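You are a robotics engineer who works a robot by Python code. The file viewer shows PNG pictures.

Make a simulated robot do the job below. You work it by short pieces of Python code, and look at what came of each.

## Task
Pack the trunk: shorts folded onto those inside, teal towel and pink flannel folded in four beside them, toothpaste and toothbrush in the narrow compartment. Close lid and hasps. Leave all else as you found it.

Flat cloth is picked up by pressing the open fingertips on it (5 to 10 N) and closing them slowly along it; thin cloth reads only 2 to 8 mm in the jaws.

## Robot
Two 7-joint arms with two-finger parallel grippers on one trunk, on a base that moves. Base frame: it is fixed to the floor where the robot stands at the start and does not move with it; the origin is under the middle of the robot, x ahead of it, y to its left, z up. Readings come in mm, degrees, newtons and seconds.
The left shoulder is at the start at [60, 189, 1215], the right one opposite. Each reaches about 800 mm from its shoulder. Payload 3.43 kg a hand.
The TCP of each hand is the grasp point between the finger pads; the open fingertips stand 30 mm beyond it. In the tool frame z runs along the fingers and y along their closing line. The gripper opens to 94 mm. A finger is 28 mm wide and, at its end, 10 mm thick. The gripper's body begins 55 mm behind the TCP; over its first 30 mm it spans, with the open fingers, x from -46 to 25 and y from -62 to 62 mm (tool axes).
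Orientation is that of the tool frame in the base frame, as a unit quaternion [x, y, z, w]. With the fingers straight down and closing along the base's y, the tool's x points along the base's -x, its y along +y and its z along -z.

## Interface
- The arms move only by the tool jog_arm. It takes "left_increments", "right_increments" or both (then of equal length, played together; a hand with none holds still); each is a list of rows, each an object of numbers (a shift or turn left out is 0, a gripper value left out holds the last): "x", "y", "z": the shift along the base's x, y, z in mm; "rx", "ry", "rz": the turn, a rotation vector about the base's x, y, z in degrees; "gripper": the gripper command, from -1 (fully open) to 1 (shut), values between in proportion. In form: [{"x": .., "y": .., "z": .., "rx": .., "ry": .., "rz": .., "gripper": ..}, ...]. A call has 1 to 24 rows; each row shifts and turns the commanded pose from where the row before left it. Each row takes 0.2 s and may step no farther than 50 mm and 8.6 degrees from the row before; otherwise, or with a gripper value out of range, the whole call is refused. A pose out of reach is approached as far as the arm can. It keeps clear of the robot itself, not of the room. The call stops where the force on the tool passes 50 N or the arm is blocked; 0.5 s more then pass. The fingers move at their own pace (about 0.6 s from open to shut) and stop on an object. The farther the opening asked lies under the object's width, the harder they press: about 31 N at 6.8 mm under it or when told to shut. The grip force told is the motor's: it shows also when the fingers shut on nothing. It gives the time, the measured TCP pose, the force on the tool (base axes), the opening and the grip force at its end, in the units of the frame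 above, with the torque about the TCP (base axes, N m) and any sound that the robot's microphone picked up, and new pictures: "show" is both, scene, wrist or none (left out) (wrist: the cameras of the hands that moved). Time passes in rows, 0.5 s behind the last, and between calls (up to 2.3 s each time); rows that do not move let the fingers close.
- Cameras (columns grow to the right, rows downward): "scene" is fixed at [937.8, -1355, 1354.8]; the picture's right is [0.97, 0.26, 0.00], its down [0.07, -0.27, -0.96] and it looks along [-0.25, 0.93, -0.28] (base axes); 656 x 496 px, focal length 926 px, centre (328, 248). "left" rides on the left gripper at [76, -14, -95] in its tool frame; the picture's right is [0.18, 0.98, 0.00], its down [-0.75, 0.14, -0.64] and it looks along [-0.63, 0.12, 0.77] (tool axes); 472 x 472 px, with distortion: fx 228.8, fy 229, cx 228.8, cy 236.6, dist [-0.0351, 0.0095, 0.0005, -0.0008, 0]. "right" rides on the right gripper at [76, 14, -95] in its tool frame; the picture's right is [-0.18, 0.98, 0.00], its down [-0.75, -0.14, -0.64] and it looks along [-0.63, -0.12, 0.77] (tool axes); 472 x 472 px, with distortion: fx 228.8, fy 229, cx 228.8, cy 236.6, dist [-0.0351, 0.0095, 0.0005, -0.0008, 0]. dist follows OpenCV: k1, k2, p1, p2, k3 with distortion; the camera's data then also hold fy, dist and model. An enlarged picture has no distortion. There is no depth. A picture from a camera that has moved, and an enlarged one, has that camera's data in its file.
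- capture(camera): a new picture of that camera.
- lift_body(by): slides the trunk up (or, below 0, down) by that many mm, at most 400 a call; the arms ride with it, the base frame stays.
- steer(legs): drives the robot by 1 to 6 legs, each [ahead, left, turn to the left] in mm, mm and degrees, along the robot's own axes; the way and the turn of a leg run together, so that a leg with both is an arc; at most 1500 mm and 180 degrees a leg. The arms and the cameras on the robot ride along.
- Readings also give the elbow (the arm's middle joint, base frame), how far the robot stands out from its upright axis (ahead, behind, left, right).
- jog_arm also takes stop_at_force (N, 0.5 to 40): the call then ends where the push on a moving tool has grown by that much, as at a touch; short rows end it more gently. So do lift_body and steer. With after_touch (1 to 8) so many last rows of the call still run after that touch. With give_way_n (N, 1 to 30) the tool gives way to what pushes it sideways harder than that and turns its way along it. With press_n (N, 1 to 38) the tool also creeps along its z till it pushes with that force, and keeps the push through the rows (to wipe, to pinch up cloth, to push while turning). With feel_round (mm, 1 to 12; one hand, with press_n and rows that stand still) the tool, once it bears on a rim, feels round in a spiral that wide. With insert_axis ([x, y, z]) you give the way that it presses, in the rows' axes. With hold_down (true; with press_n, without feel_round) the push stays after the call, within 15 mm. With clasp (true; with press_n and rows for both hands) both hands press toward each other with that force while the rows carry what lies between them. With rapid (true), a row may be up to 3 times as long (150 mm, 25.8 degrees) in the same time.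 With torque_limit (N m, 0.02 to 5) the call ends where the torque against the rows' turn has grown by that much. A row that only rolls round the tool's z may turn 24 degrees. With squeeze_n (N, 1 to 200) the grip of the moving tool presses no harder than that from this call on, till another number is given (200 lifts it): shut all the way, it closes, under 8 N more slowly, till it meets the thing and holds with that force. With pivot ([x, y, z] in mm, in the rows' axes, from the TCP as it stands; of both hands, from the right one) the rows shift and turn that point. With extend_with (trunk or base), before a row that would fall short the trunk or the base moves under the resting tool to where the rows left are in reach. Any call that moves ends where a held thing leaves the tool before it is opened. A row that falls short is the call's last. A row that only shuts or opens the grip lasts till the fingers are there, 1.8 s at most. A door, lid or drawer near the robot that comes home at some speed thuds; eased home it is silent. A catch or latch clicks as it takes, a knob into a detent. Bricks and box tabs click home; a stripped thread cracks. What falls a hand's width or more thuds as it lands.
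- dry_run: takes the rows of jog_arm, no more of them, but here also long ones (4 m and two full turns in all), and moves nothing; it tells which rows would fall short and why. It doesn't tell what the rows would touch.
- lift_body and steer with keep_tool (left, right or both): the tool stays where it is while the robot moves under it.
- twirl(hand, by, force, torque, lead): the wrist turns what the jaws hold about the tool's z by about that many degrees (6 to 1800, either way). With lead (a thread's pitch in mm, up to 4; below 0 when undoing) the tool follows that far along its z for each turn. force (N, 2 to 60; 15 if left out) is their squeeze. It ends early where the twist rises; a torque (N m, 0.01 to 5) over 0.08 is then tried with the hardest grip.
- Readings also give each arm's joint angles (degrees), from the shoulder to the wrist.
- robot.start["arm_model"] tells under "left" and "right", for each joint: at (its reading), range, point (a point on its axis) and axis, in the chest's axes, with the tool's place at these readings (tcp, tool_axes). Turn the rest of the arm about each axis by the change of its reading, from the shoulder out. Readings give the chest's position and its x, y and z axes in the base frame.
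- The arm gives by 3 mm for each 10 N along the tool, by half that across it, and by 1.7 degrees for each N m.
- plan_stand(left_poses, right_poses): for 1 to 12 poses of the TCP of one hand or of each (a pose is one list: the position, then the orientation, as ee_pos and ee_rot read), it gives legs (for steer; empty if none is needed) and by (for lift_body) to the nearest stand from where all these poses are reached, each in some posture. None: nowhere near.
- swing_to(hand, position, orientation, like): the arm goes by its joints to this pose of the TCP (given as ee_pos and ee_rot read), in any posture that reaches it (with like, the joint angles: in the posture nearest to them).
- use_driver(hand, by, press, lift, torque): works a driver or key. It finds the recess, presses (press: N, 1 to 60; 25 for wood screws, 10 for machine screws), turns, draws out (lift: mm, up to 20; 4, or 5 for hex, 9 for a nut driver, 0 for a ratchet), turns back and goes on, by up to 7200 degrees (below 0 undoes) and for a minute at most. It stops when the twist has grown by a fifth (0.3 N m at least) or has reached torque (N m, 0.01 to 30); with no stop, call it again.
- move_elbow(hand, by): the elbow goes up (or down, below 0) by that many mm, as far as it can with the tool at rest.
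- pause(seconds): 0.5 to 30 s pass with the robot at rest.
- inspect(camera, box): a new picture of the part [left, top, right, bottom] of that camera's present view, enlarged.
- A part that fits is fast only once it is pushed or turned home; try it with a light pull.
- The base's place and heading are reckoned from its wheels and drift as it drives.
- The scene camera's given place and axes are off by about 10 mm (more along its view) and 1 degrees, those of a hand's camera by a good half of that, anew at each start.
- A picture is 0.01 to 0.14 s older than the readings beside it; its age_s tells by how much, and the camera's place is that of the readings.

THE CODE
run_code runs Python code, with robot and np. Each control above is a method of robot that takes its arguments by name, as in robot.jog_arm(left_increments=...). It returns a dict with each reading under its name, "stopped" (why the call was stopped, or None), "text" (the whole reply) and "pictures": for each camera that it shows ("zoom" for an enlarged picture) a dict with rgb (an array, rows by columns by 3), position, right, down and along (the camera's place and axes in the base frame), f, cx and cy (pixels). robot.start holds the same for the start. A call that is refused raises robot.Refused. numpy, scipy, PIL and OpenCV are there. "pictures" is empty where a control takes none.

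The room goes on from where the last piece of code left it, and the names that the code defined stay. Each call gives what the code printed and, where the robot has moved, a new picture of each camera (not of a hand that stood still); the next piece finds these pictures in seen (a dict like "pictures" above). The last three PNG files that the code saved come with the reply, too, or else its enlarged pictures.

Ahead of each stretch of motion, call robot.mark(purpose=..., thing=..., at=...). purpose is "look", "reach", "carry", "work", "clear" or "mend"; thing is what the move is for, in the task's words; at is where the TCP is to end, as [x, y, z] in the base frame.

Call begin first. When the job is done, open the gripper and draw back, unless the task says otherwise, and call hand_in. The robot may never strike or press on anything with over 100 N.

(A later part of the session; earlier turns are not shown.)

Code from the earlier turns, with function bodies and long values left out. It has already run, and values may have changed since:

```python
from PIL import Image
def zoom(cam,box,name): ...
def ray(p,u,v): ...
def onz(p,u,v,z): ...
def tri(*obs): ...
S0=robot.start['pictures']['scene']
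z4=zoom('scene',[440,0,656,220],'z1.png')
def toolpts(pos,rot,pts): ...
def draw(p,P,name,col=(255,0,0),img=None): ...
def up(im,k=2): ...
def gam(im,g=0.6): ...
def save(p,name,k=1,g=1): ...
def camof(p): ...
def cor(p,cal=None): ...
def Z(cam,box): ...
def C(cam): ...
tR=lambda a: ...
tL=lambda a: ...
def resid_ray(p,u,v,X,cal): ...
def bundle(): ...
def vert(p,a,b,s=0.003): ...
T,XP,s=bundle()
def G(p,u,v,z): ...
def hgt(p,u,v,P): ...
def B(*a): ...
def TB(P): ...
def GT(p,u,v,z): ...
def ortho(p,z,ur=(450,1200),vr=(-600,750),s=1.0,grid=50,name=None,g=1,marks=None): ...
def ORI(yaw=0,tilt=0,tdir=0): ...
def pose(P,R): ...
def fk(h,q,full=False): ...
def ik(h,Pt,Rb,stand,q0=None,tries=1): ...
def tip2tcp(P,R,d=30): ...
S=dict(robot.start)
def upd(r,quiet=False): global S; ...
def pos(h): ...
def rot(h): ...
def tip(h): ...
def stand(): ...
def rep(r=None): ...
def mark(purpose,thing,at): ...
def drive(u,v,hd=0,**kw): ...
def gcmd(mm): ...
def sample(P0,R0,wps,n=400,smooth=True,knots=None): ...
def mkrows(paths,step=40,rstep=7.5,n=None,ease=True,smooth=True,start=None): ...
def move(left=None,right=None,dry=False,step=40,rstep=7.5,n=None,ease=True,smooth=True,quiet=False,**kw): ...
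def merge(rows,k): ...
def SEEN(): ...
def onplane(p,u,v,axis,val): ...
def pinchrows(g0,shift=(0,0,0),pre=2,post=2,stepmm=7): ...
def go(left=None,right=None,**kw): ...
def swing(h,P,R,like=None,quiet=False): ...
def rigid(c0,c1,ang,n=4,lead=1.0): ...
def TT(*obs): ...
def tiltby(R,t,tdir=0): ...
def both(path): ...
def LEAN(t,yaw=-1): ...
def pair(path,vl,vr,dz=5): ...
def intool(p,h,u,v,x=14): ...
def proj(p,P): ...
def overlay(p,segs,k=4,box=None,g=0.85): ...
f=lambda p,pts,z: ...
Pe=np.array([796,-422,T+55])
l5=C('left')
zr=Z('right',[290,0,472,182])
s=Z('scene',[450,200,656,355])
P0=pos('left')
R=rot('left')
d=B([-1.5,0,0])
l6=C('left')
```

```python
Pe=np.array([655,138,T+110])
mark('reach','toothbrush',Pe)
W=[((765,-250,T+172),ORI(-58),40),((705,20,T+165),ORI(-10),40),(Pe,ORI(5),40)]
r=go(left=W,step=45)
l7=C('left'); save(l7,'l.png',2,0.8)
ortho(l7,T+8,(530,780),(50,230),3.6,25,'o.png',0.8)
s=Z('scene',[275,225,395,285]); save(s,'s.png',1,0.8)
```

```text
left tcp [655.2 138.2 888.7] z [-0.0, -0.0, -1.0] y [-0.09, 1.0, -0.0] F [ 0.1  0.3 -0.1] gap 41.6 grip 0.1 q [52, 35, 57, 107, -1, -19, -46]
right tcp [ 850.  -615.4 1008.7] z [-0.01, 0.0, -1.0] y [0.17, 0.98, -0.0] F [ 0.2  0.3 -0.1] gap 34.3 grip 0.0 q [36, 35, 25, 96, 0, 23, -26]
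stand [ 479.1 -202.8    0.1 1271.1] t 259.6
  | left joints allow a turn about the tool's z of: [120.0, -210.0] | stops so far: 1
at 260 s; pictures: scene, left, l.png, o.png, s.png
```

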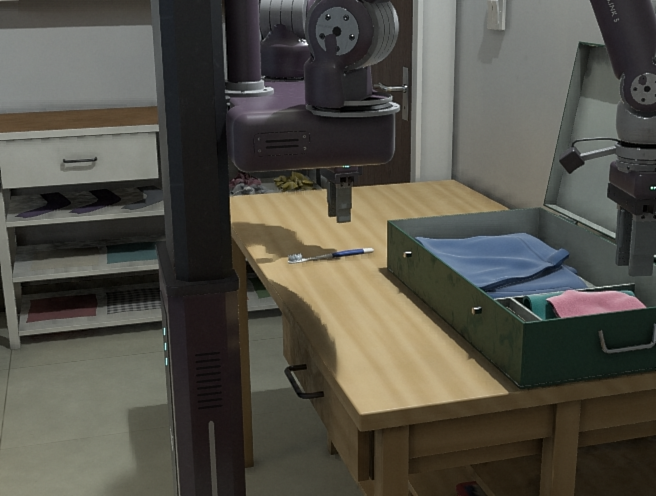

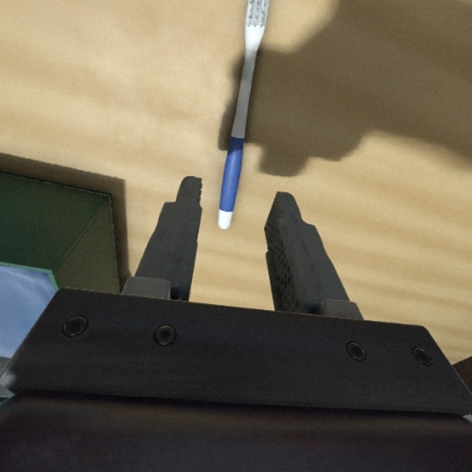

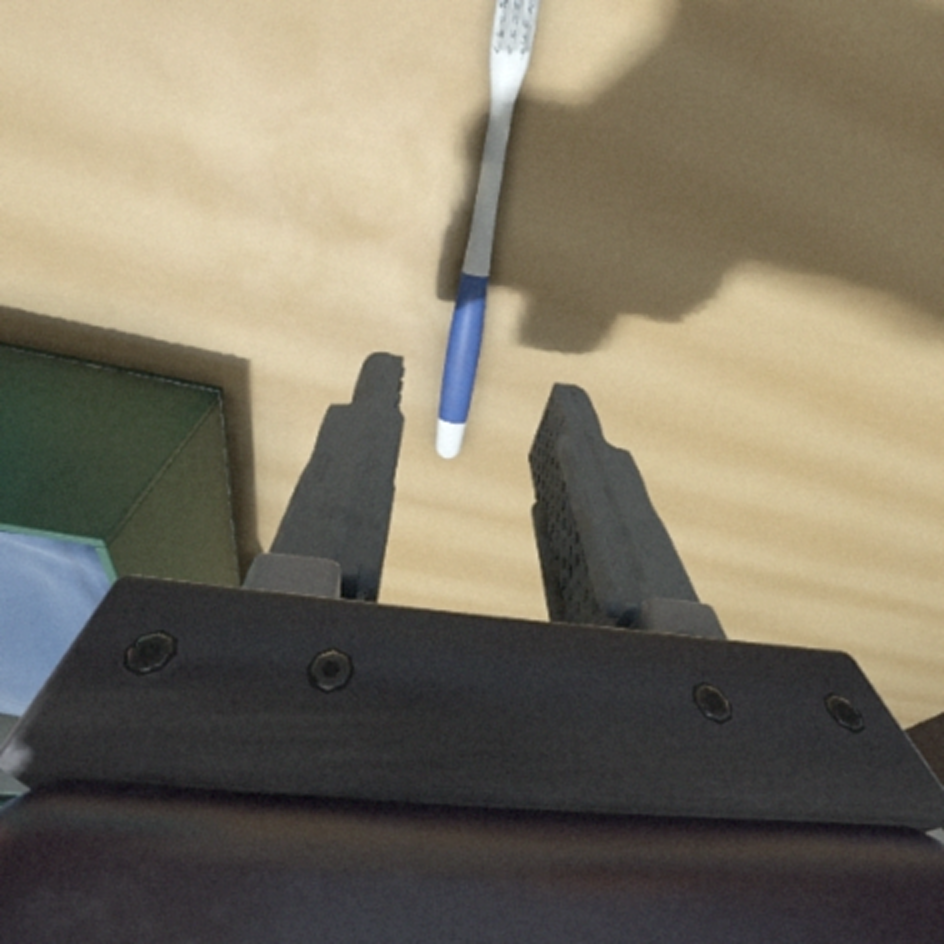

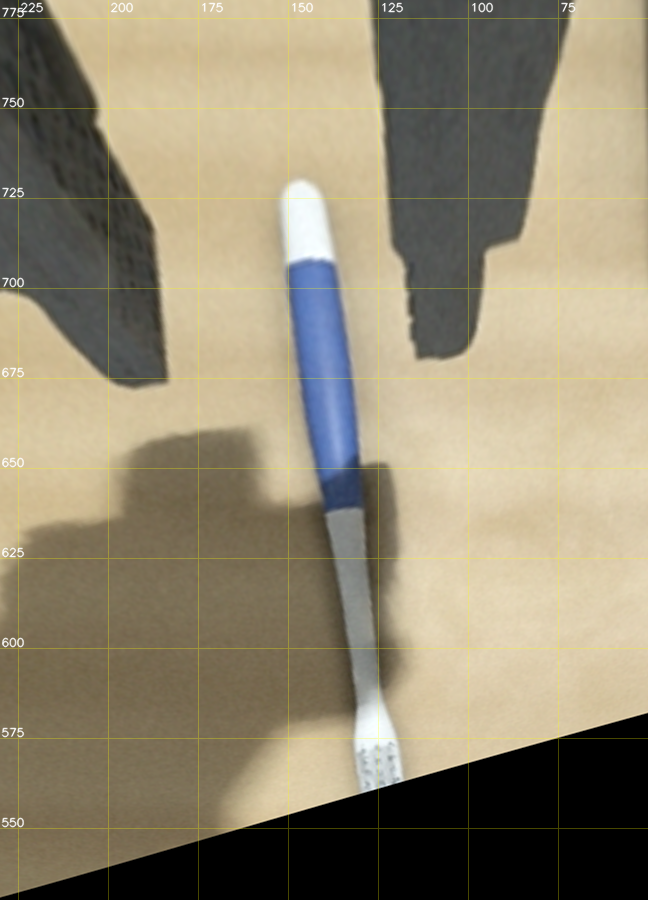

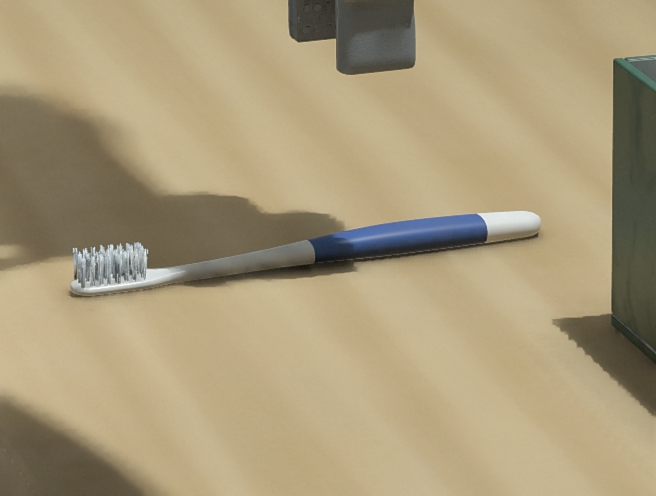

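```python
R=ORI(7.5);P=np.array([639,135.5,T+32])
mark('reach','toothbrush',P)
r=go(left=[((641,135.7,T+65),R,32),(P+[0,0,8],R,32)],step=28,quiet=True)
r=go(left=[(P,R)],n=2,stop_at_force=3)
l8=C('left'); save(l8,'l.png',2,0.8)
s=Z('scene',[275,225,395,285]); save(s,'s.png',1,0.8)
```

```text
left tcp [639.6 135.9 811.8] z [-0.0, -0.0, -1.0] y [-0.13, 0.99, -0.0] F [0.  0.1 0.1] gap 33.3 grip 0.0 q [56, 52, 60, 92, 0, -24, -48]
right tcp [ 850.1 -615.4 1008.7] z [-0.01, 0.0, -1.0] y [0.17, 0.98, -0.0] F [ 0.2  0.6 -0.1] gap 34.3 grip 0.1 q [36, 35, 25, 96, 0, 23, -26]
stand [ 479.2 -202.9    0.1 1271.1] t 261.8
  | left joints allow a turn about the tool's z of: [120.0, -220.0] | stops so far: 1
at 262 s; pictures: scene, left, l.png, s.png
```

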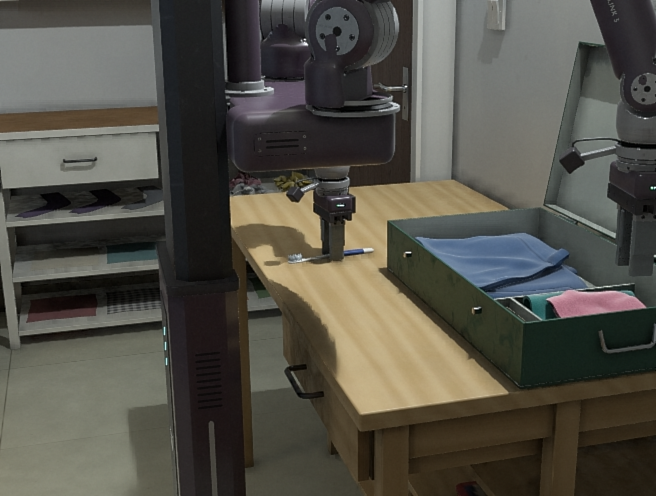

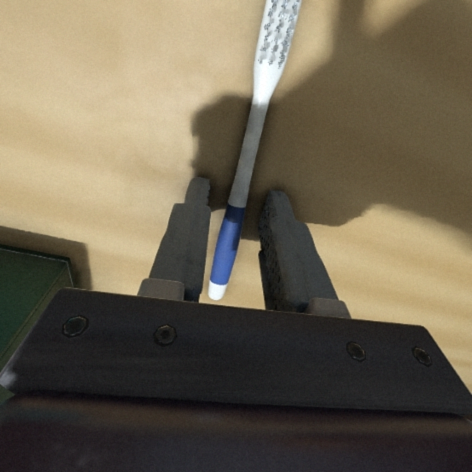

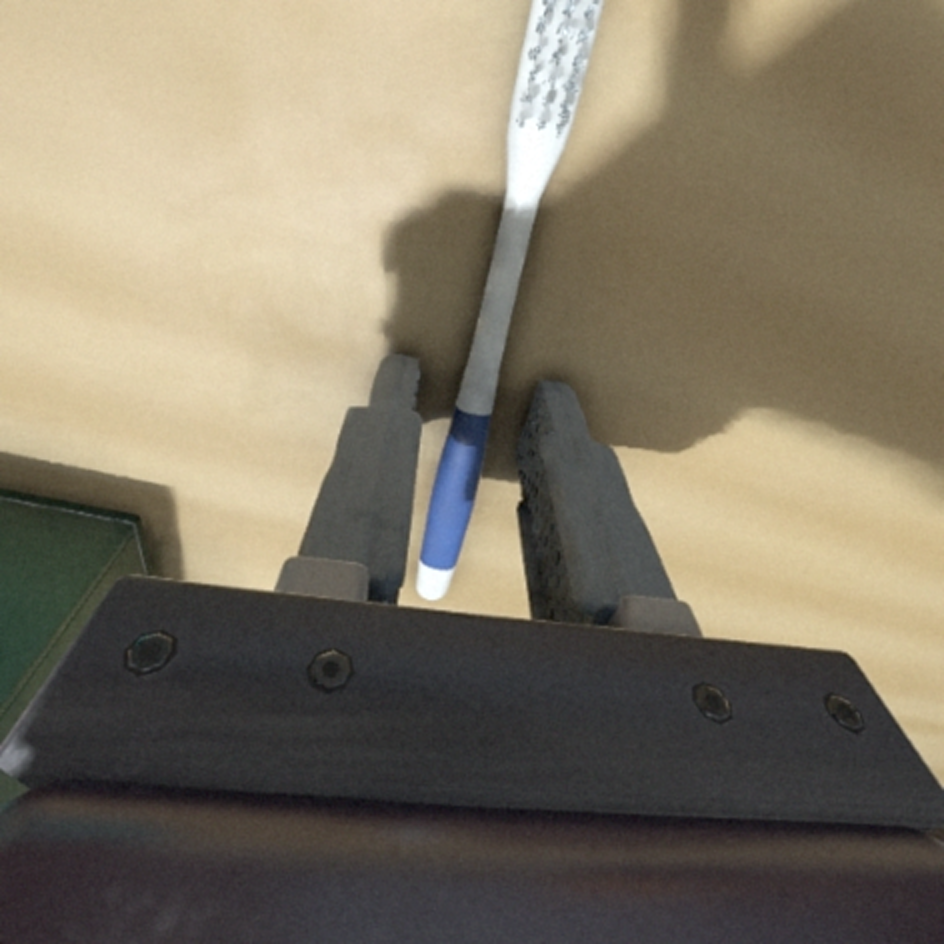

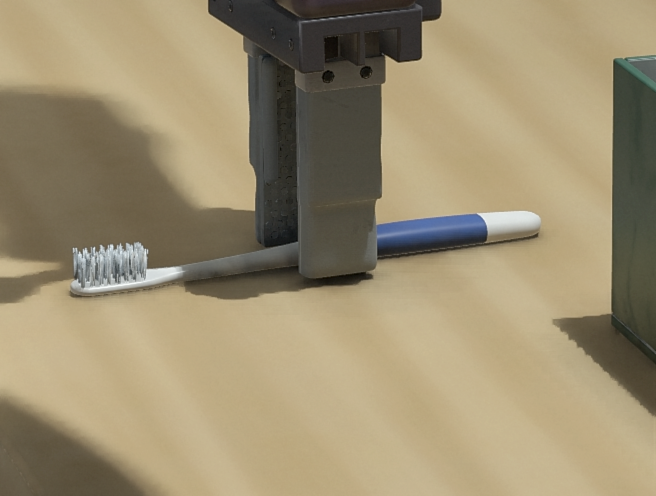

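```python
r=upd(robot.jog_arm(left_increments=[{'gripper':1.0}],squeeze_n=15))
g=S['left_finger_gap']
if 6<g<16:
    Rp=ORI(-88.3,12,180)
    Pe=tip2tcp((760,-421,T+125),Rp)
    mark('carry','toothbrush',Pe)
    r=go(left=[((648,134,T+105),ORI(6)),((705,30,T+165),ORI(-12)),((765,-250,T+172),ORI(-65,6,180)),(Pe,Rp)],step=45)
    l9=C('left'); save(l9,'l.png',2,0.8)
    s=Z('scene',[450,200,656,355]); save(s,'s.png',1,0.8)
    ortho(l9,T+36,(700,900),(-560,-280),3.2,25,'o.png',0.75)
```

```text
left tcp [638.4 135.7 810.9] z [0.0, -0.01, -1.0] y [-0.13, 0.99, -0.01] F [-0.3  0.2  0.1] gap 12.2 grip 12.3 q [56, 52, 61, 92, -1, -24, -48]
right tcp [ 850.  -615.4 1008.7] z [-0.01, 0.0, -1.0] y [0.17, 0.98, -0.0] F [ 0.2  0.5 -0.1] gap 34.3 grip 0.0 q [36, 35, 25, 96, 0, 23, -26]
stand [ 479.2 -202.9    0.1 1271.1] t 263.7
  | left joints allow a turn about the tool's z of: [120.0, -220.0] | stops so far: 1
Traceback (most recent call last):
  File "code115", line 7, in <module>
    r=go(left=[((648,134,T+105),ORI(6)),((705,30,T+165),ORI(-12)),((765,-250,T+172),ORI(-65,6,180)),(Pe,Rp)],step=45)
  File "code28", line 8, in go
    raise RuntimeError('not run: '+r['text'])
RuntimeError: not run: left hand would fall short: row 18 (row 18: joint 5 at its end (1 is at the shoulder); short by 23.0 mm and 3.0 degrees; another posture of the arm reaches the last pose; with extend_with the robot looks for a place from which the rows are in reach)
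at 264 s; pictures: scene, left
```

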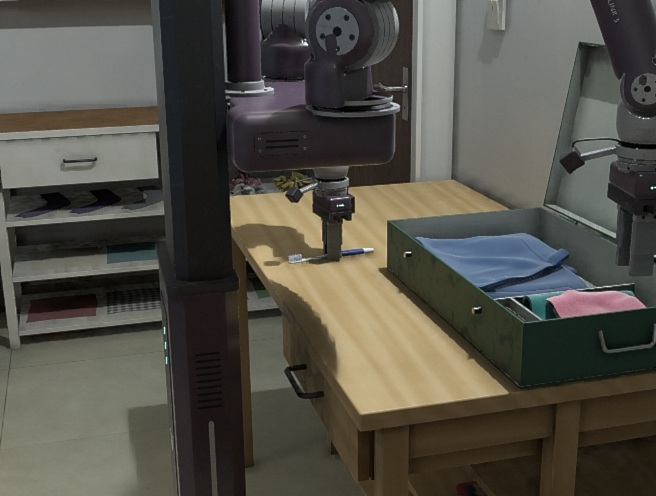

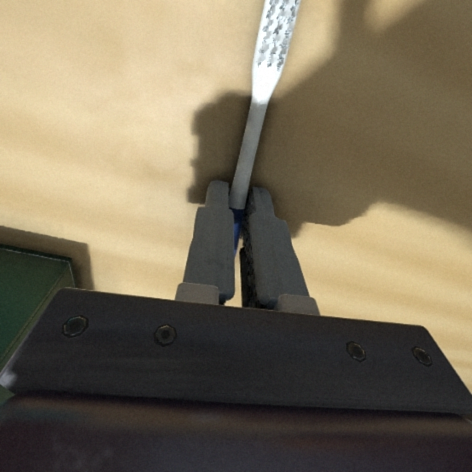

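```python
Rp=ORI(-88.3,12,180)
Pe=tip2tcp((760,-421,T+120),Rp)
mark('carry','toothbrush',Pe)
r=go(left=[((648,134,T+105),ORI(6)),((710,30,T+165),ORI(-12)),((780,-270,T+172),ORI(-66)),(Pe,Rp)],step=45)
l9=C('left'); save(l9,'l.png',2,0.8)
s=Z('scene',[450,200,656,355]); save(s,'s.png',1,0.8)
ortho(l9,T+36,(700,900),(-560,-280),3.2,25,'o.png',0.75)
```

```text
left tcp [ 765.7 -421.9  929.2] z [-0.21, 0.0, -0.98] y [0.98, 0.03, -0.21] F [-0.   0.6 -0.4] gap 11.9 grip 15.4 q [-57, 63, 20, 61, 14, 43, -43]
right tcp [ 849.9 -616.2 1008.4] z [-0.01, 0.0, -1.0] y [0.17, 0.98, -0.0] F [0.2 0.2 0.2] gap 34.3 grip 0.0 q [36, 35, 25, 97, 0, 23, -25]
stand [ 479.1 -202.8    0.1 1271.2] t 268.0
  | left joints allow a turn about the tool's z of: [120.0, -210.0] | stops so far: 1
at 268 s; pictures: scene, left, l.png, s.png, o.png
```

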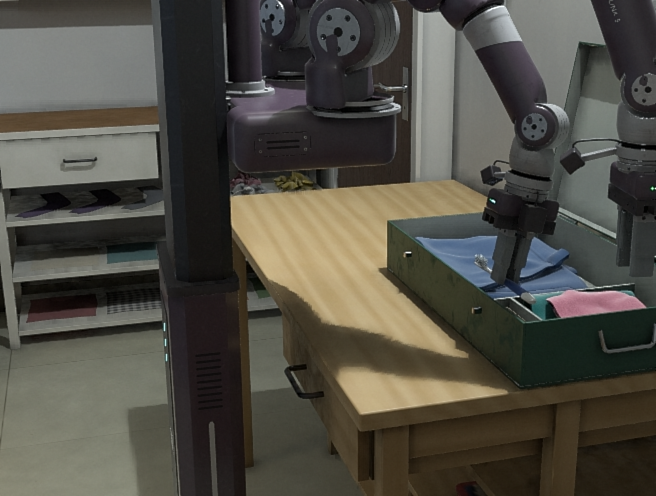

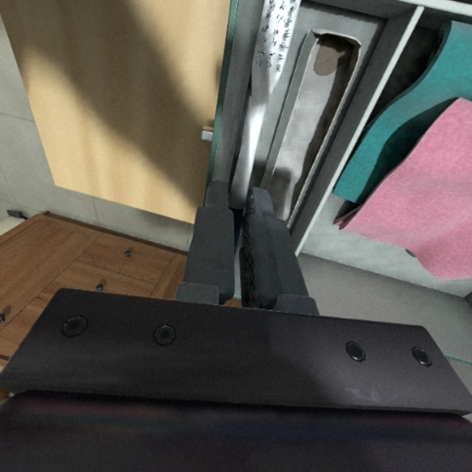

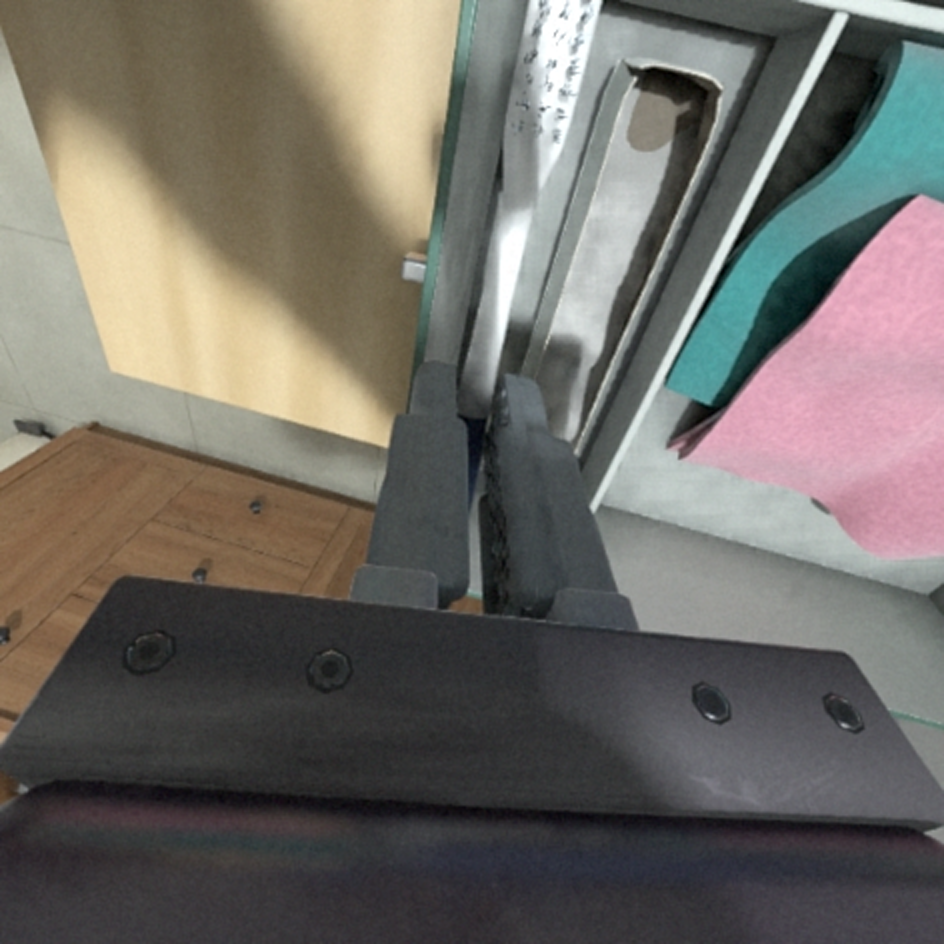

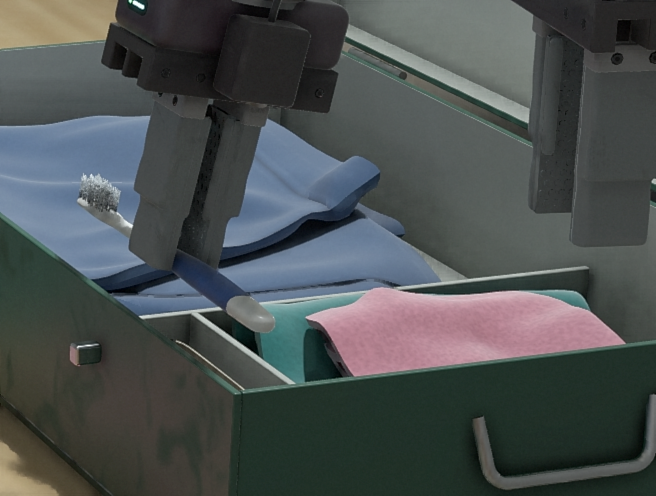

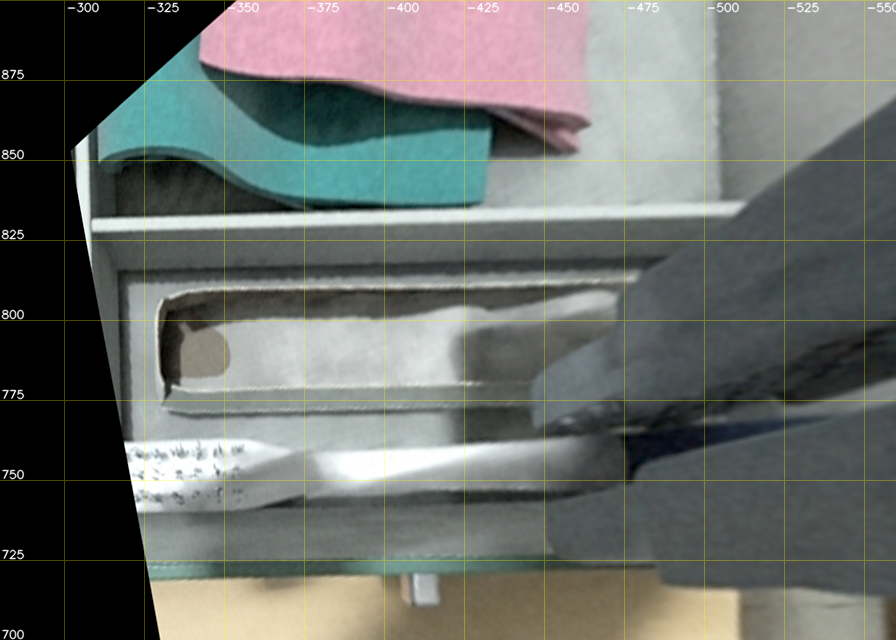

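```python
Pe=tip2tcp((763,-420,T+11),Rp)
mark('carry','toothbrush',Pe)
r=go(left=[(tip2tcp((758,-420,T+56),Rp),Rp)],step=28,quiet=True)
r=go(left=[(tip2tcp((756,-420,T+40),Rp),Rp),(tip2tcp((757,-420,T+30),Rp),Rp),(tip2tcp((761,-420,T+21),Rp),Rp),(Pe,Rp)],step=10,stop_at_force=4)
print(tip('left')-[0,0,T])
l10=C('left'); save(l10,'l.png',2,0.7)
```

```text
STOPPED: stopped in row 6 (left hand): the force on the tool changed by as much as was asked; the commanded pose now lies on the row's line, as far along as the tool got
left tcp [ 767.6 -420.4  827.4] z [-0.21, -0.0, -0.98] y [0.98, 0.03, -0.21] F [ 0.7 -0.5  0.9] gap 11.9 grip 15.0 q [-56, 82, 17, 47, 15, 41, -44]
right tcp [ 850.3 -616.4 1008.2] z [-0.01, 0.0, -1.0] y [0.17, 0.98, -0.0] F [-0.   0.6 -0.3] gap 34.3 grip 0.1 q [36, 35, 25, 97, 0, 23, -25]
stand [ 479.2 -202.9    0.1 1271.1] t 272.1
  | left joints allow a turn about the tool's z of: [130.0, -210.0] | stops so far: 1 | stopped in row 6 (left hand): the force on the tool changed by as much as was asked; the commanded pose now lies on the row's line, as far along as the tool got
[ 761.5 -420.4   18.8]
at 272 s; pictures: scene, left, l.png
```

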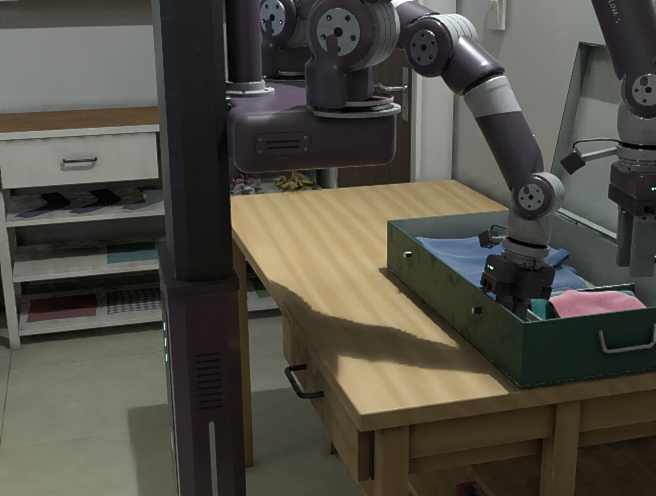

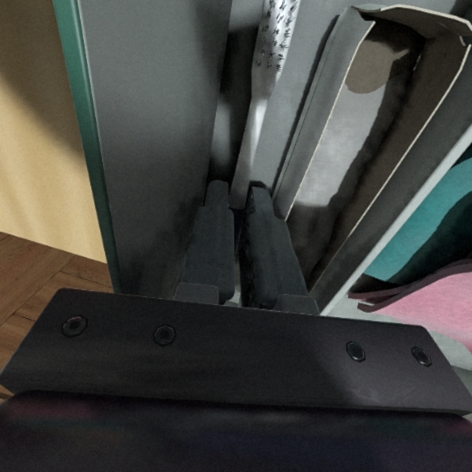

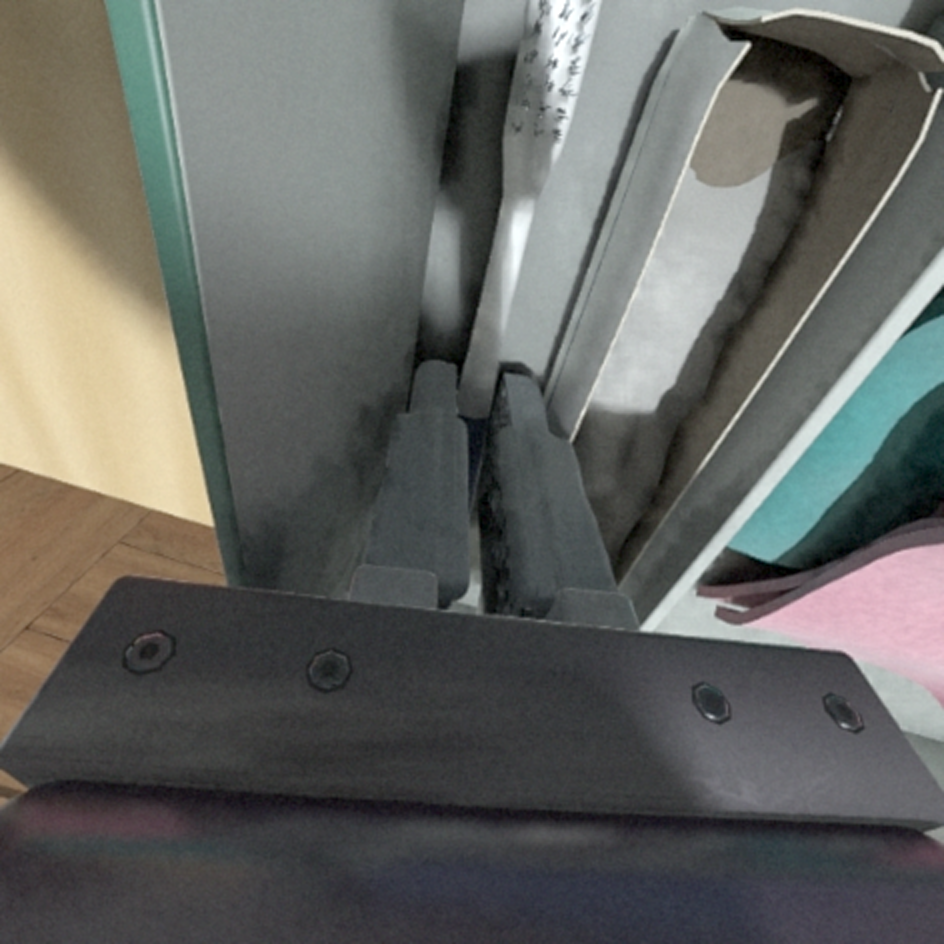

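```python
P0=pos('left')
Pe=np.array([785,-405,T+170])
mark('clear','toothbrush',Pe)
r=upd(robot.jog_arm(left_increments=[{'gripper':gcmd(18.5)},{}]))
r=go(left=[(P0+[1,0,40],Rp),(Pe,ORI(-85))],step=34)
l11=C('left'); save(l11,'l.png',2,0.8)
zl=Z('left',[140,0,380,240]); save(zl,'z.png',2,0.75)
```

```text
left tcp [ 767.7 -420.1  827.8] z [-0.21, 0.0, -0.98] y [0.98, 0.03, -0.21] F [-0.2  0.2  1.2] gap 18.2 grip 0.0 q [-56, 82, 17, 47, 15, 41, -44]
right tcp [ 850.  -616.4 1008.3] z [-0.01, 0.0, -1.0] y [0.17, 0.98, -0.0] F [ 0.1  0.4 -0.1] gap 34.3 grip 0.1 q [36, 35, 25, 97, 0, 23, -25]
stand [ 479.2 -202.9    0.1 1271.2] t 272.9
  | left joints allow a turn about the tool's z of: [130.0, -210.0] | stops so far: 1
left tcp [ 784.7 -404.2  948.4] z [-0.01, -0.0, -1.0] y [1.0, 0.08, -0.01] F [ 0.   0.1 -0.1] gap 18.2 grip 0.0 q [-58, 53, 25, 70, 1, 32, -28]
right tcp [ 850.1 -616.3 1008.3] z [-0.01, 0.0, -1.0] y [0.17, 0.98, -0.0] F [ 0.   0.7 -0.2] gap 34.3 grip 0.0 q [36, 35, 25, 97, 0, 23, -26]
stand [ 479.1 -202.8    0.1 1271.2] t 275.1
  | left joints allow a turn about the tool's z of: [140.0, -200.0] | stops so far: 1
at 275 s; pictures: scene, left, l.png, z.png
```

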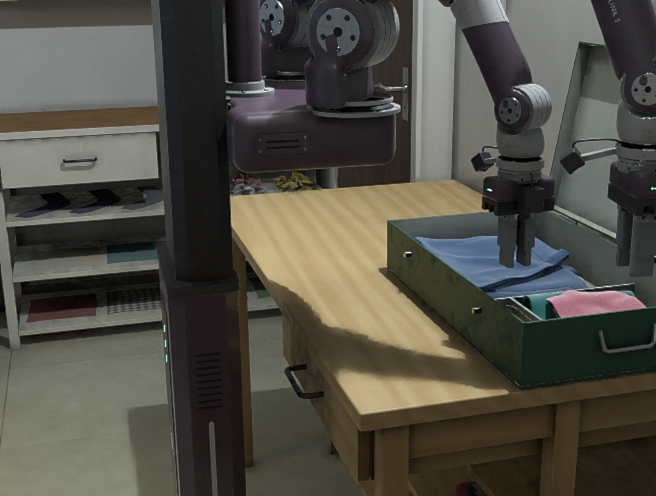

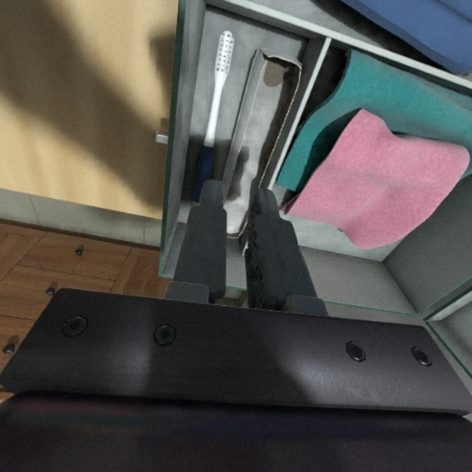

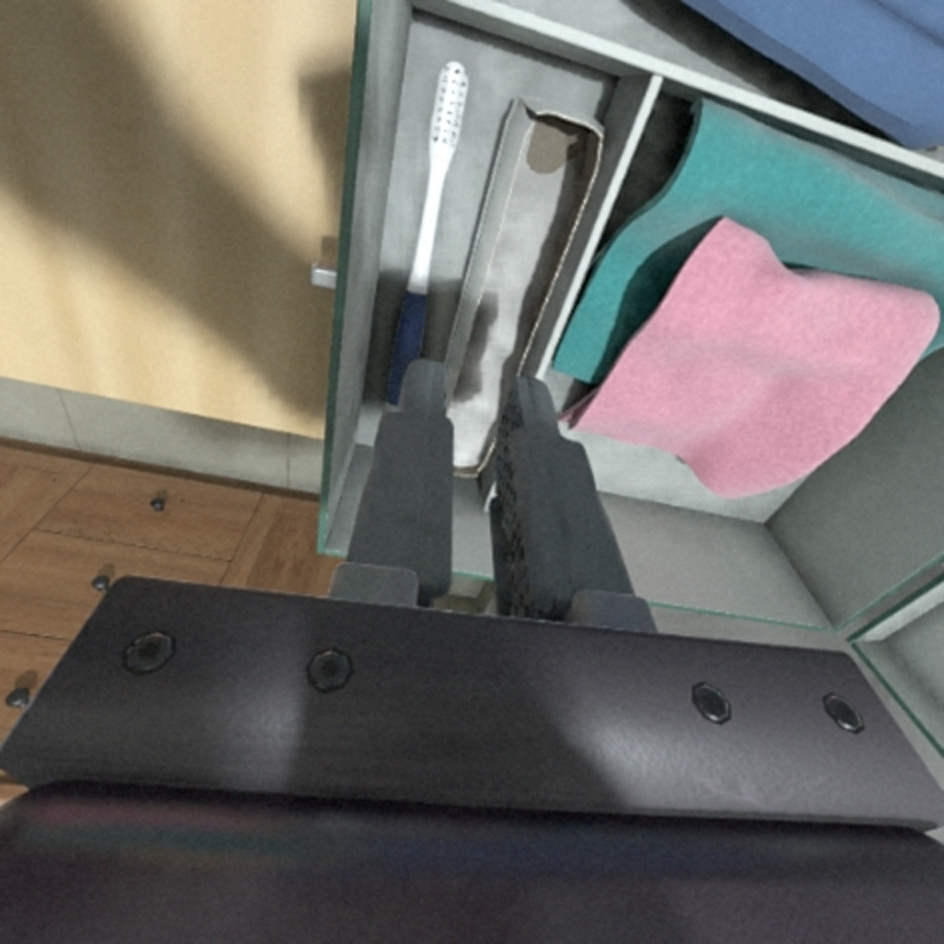

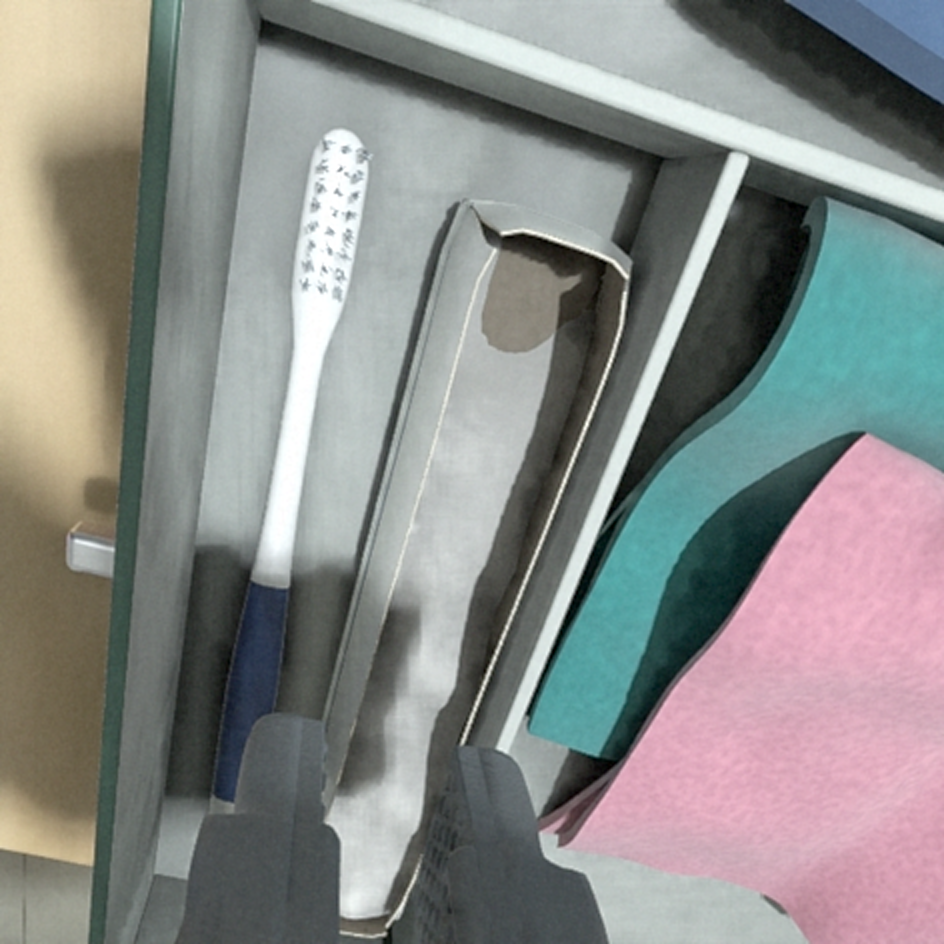

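```python
s=Z('scene',[546,0,656,83]); save(s,'s.png',1,0.7)
for k,v in list(globals().items()):
    if isinstance(v,dict) and 'rgb' in v and 'position' in v:
        for nm,P in (('L',(1150,-100,1225)),('R',(1150,-400,1225))):
            a=proj(v,P)
            if a is not None and 0<a[0]<v['rgb'].shape[1] and 0<a[1]<v['rgb'].shape[0]: print(k,nm,v.get('cam'),np.round(a),np.round(TB(v['position'])),round(v['f']))
```

```text
S0 L scene [620.  35.] [  163. -1640.  1355.] 926
z4 L scene [575.  80.] [  163. -1640.  1355.] 2087
s L scene [441. 211.] [  163. -1640.  1355.] 5520
S1 L scene [620.  35.] [  163. -1640.  1355.] 926
S2 L scene [620.  35.] [  163. -1640.  1355.] 926
R10 L right [306. 417.] [ 669. -139. 1324.] 229
R10 R right [136. 425.] [ 669. -139. 1324.] 229
L10 L left [109. 414.] [ 670.   10. 1324.] 229
R13 L right [ 96. 462.] [ 564.  305. 1286.] 229
at 275 s; pictures: s.png
```

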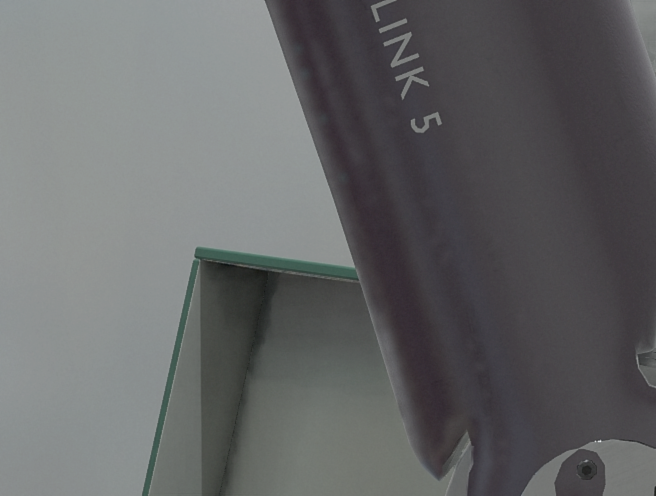

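```python
save(z4,'a.png',1,0.7)
Image.fromarray(overlay(S0,[],8,(556,0,656,90),0.7)).save('b.png')
```

```text
at 275 s; pictures: a.png, b.png
```

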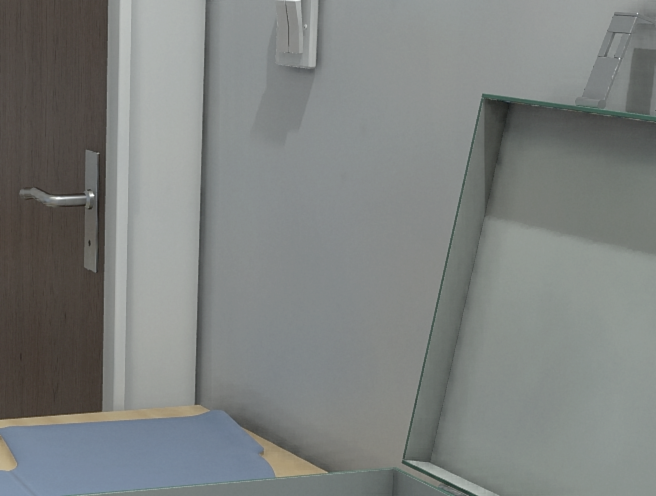

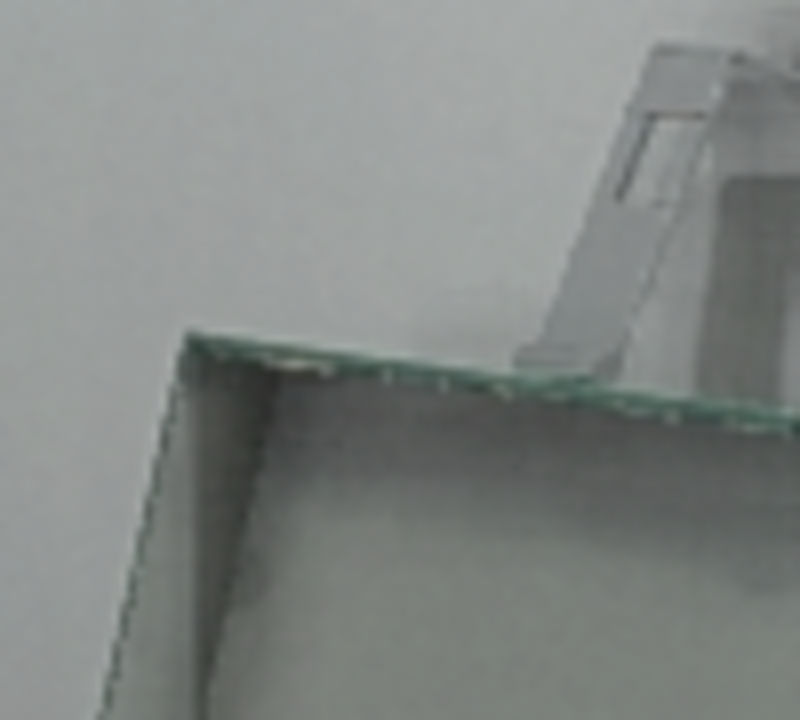

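```python
for nm,(a,b),v in [('lid corner rim',(484,95),40),('lid low rim',(403,461),40),('trunk back corner',(395,470),40),('barrel L',(577,101),-82),('barrel R',(604,102),-114),('tip L',(616,12),-85),('tip R',(639,14),-111),('slot lo',(600,56),-92),('slot hi',(612,33),-92)]:
    print(nm,np.round(onplane(z4,a,b,1,v)))
H=np.array([1068,879.])
def arc(phi,r=362,h=18):
    a=np.radians(phi);e=np.array([-np.cos(a),np.sin(a)]);n=np.array([np.sin(a),np.cos(a)])
    return H+r*e+h*n
for st in [(479,-203,0,1400),(420,-203,0,1400),(420,-203,0,1340),(380,-203,0,1400),(380,-203,0,1340),(350,-203,0,1340)]:
    print(st)
    for phi,t in [(100,60),(100,45),(75,45),(50,40),(25,30),(0,25),(-8,25)]:
        R=ORI(0,t,0);p=arc(phi);P=tip2tcp((p[0],-400,p[1]),R,20)
        e,q=ik('right',P,R,st,[0,45,30,80,0,0,0]);print('   ',phi,t,np.round(P),e,q)
```

```text
lid corner rim [1150.   40. 1203.]
lid low rim [1091.   40.  875.]
trunk back corner [1084.   40.  867.]
barrel L [1165.  -82. 1206.]
barrel R [1170. -114. 1207.]
tip L [1193.  -85. 1277.]
tip R [1197. -111. 1276.]
slot lo [1177.  -92. 1242.]
slot hi [1186.  -92. 1261.]
(479, -203, 0, 1400)
    100 60 [1131. -400. 1242.] 0.0 [  1.  34.  33.  82.  -2. -29.   1.]
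    100 45 [1134. -400. 1247.] 0.0 [ 1. 37. 23. 79. -7. -5.  6.]
    75 45 [ 978. -400. 1247.] 0.0 [  1.  11.  37. 112.  -2. -25.   1.]
    50 40 [ 836. -400. 1183.] 0.0 [  2.   7.  51. 131.  -2. -48.  -1.]
    25 30 [ 738. -400. 1066.] 0.0 [  4.  27.  71. 117.  -2. -65.  -3.]
    0 25 [ 698. -400.  915.] 0.0 [  5.  65.  73.  84.  -2. -66.  -4.]
    -8 25 [ 699. -400.  865.] 0.0 [  5.  78.  67.  74.  -2. -64.  -4.]
(420, -203, 0, 1400)
    100 60 [1131. -400. 1242.] 0.0 [  1.  46.  26.  69.  -2. -20.   1.]
    100 45 [1134. -400. 1247.] 0.0 [ 1. 49. 18. 62.  5.  6. -5.]
    75 45 [ 978. -400. 1247.] 0.0 [  1.  20.  34. 100.  -2. -18.   1.]
    50 40 [ 836. -400. 1183.] 0.0 [  2.  12.  46. 121.  -2. -39.  -0.]
    25 30 [ 738. -400. 1066.] 0.0 [  3.  28.  62. 113.  -1. -54.  -1.]
    0 25 [ 698. -400.  915.] 0.0 [  3.  63.  65.  84.  -1. -57.  -2.]
    -8 25 [ 699. -400.  865.] 0.0 [  3.  76.  60.  74.  -1. -55.  -2.]
(420, -203, 0, 1340)
    100 60 [1131. -400. 1242.] 0.0 [  1.  39.  23.  71.  -3. -14.   2.]
    100 45 [1134. -400. 1247.] 0.0 [ 1. 44. 15. 63.  2. 13. -3.]
    75 45 [ 978. -400. 1247.] 0.0 [  1.  13.  28. 102.  -5.  -9.   4.]
    50 40 [ 836. -400. 1183.] 0.0 [  2.   2.  38. 128.  -2. -28.   1.]
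    25 30 [ 738. -400. 1066.] 0.0 [  2.  16.  55. 126.  -2. -47.  -1.]
    0 25 [ 698. -400.  915.] 0.0 [  3.  47.  68.  97.  -1. -57.  -2.]
    -8 25 [ 699. -400.  865.] 0.0 [  3.  60.  66.  86.  -1. -57.  -2.]
(380, -203, 0, 1400)
    100 60 [1131. -400. 1242.] 0.0 [  1.  55.  19.  58.  -3. -12.   2.]
    100 45 [1134. -400. 1247.] 0.0 [ 1. 61. 10. 49.  2. 15. -2.]
    75 45 [ 978. -400. 1247.] 0.0 [  1.  26.  31.  91.  -3. -13.   2.]
    50 40 [ 836. -400. 1183.] 0.0 [  1.  16.  43. 114.  -2. -33.   0.]
    25 30 [ 738. -400. 1066.] 0.0 [  2.  30.  57. 110.  -1. -46.  -1.]
    0 25 [ 698. -400.  915.] 0.0 [  2.  62.  60.  83.  -1. -50.  -1.]
    -8 25 [ 699. -400.  865.] 0.0 [  2.  75.  55.  73.  -1. -49.  -1.]
(380, -203, 0, 1340)
    100 60 [1131. -400. 1242.] 0.0 [ 1. 49. 17. 61. -5. -7.  5.]
    100 45 [1134. -400. 1247.] 0.0 [ 1. 56.  8. 50.  1. 22. -2.]
    75 45 [ 978. -400. 1247.] 0.0 [ 1. 21. 24. 95. -8. -5.  7.]
    50 40 [ 836. -400. 1183.] 0.0 [  1.   8.  36. 120.  -2. -23.   1.]
    25 30 [ 738. -400. 1066.] 0.0 [  2.  18.  51. 121.  -1. -40.  -1.]
    0 25 [ 698. -400.  915.] 0.0 [  2.  48.  62.  95.  -1. -50.  -1.]
    -8 25 [ 699. -400.  865.] 0.0 [  2.  60.  60.  85.  -1. -50.  -1.]
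(350, -203, 0, 1340)
    100 60 [1131. -400. 1242.] 0.0 [  1.  63.  -1.  60. -18.  -2.  18.]
    100 45 [1134. -400. 1247.] 0.0 [ 1. 70. -2. 34.  1. 32. -1.]
    75 45 [ 978. -400. 1247.] 0.0 [  1.  31.  13.  94. -14.  -2.  13.]
    50 40 [ 836. -400. 1183.] 0.0 [  1.  11.  35. 113.  -2. -19.   1.]
    25 30 [ 738. -400. 1066.] 0.0 [  2.  20.  48. 116.  -1. -35.  -0.]
    0 25 [ 698. -400.  915.] 0.0 [  2.  49.  58.  93.  -1. -45.  -1.]
    -8 25 [ 699. -400.  865.] 0.0 [  2.  60.  56.  83.  -1. -45.  -1.]
at 275 s; pictures: none, as the robot has not moved
```

```python
Ph=np.array([1015,-398,1285.])
mark('reach','lid (right hasp)',Ph)
upd(robot.lift_body(by=110),True)
drive(380,-203,0)
WL=[((705,-250,1040),ORI(-55),0),((700,-60,1010),ORI(-20),0),((680,100,T+200),ORI(0),0)]
WR=[((800,-520,1170),ORI(-8,8,-20),55),((890,-425,1235),ORI(-3,28,-4),55),(Ph,ORI(1,55,0),55)]
move(WL,WR,dry=True)
```

```text
left tcp [ 686.8 -406.2 1058.5] z [-0.0, -0.0, -1.0] y [1.0, 0.08, -0.0] F [ 0.3  0.1 -0.2] gap 18.2 grip 0.0 q [-58, 53, 24, 71, 0, 32, -28]
right tcp [ 751.1 -618.5 1118.6] z [-0.01, 0.0, -1.0] y [0.18, 0.98, 0.0] F [-0.4  0.5  0.2] gap 34.3 grip 0.0 q [36, 35, 25, 97, 0, 23, -25]
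stand [ 380.1 -202.7   -0.2 1379.7] t 278.8
  | stops so far: 1
dry 14 rows: every row is in reach
at 279 s; pictures: scene, right, left
```

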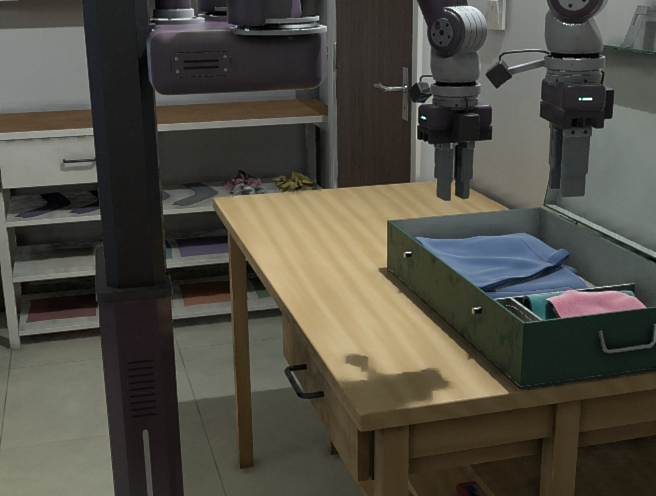

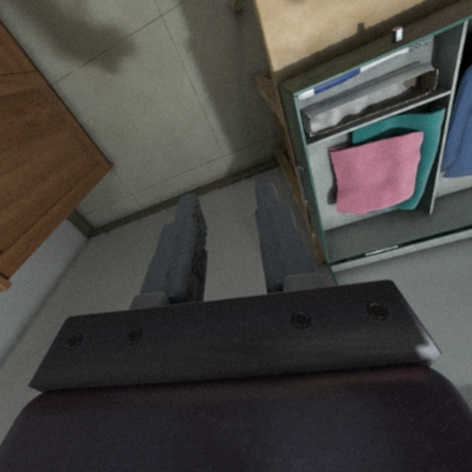

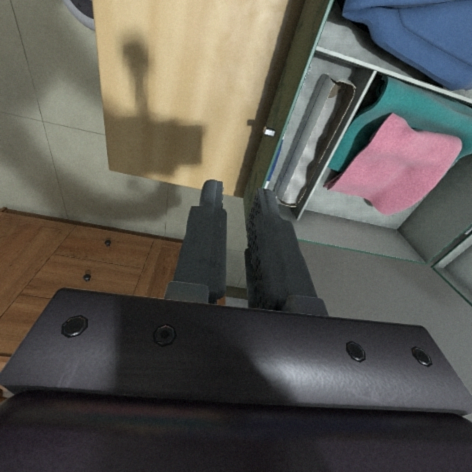

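```python
rA=C('right');lA=C('left')
zrA=Z('right',[262,50,472,260]);save(zrA,'z.png',2,0.75)
r=go(left=WL,right=WR)
rB=C('right');save(rB,'r.png',2,0.8)
s=Z('scene',[380,180,656,388]); save(s,'s.png',1,0.8)
```

```text
left tcp [681.9 100.4 979.5] z [-0.0, 0.0, -1.0] y [0.0, 1.0, 0.0] F [0.  0.2 0.3] gap 0.0 grip 0.0 q [25, 27, 74, 78, -7, 2, -18]
right tcp [1015.4 -396.3 1284.6] z [0.82, -0.0, -0.57] y [-0.01, 1.0, -0.01] F [0.2 0.3 0. ] gap 55.4 grip 0.1 q [1, 30, 16, 98, -2, -19, 1]
stand [ 380.3 -202.7   -0.2 1376.9] t 282.7
  | left joints allow a turn about the tool's z of: [310.0, -360.0] | right joints allow a turn about the tool's z of: [170.0, -170.0] | stops so far: 1
at 283 s; pictures: scene, right, left, z.png, r.png, s.png
```

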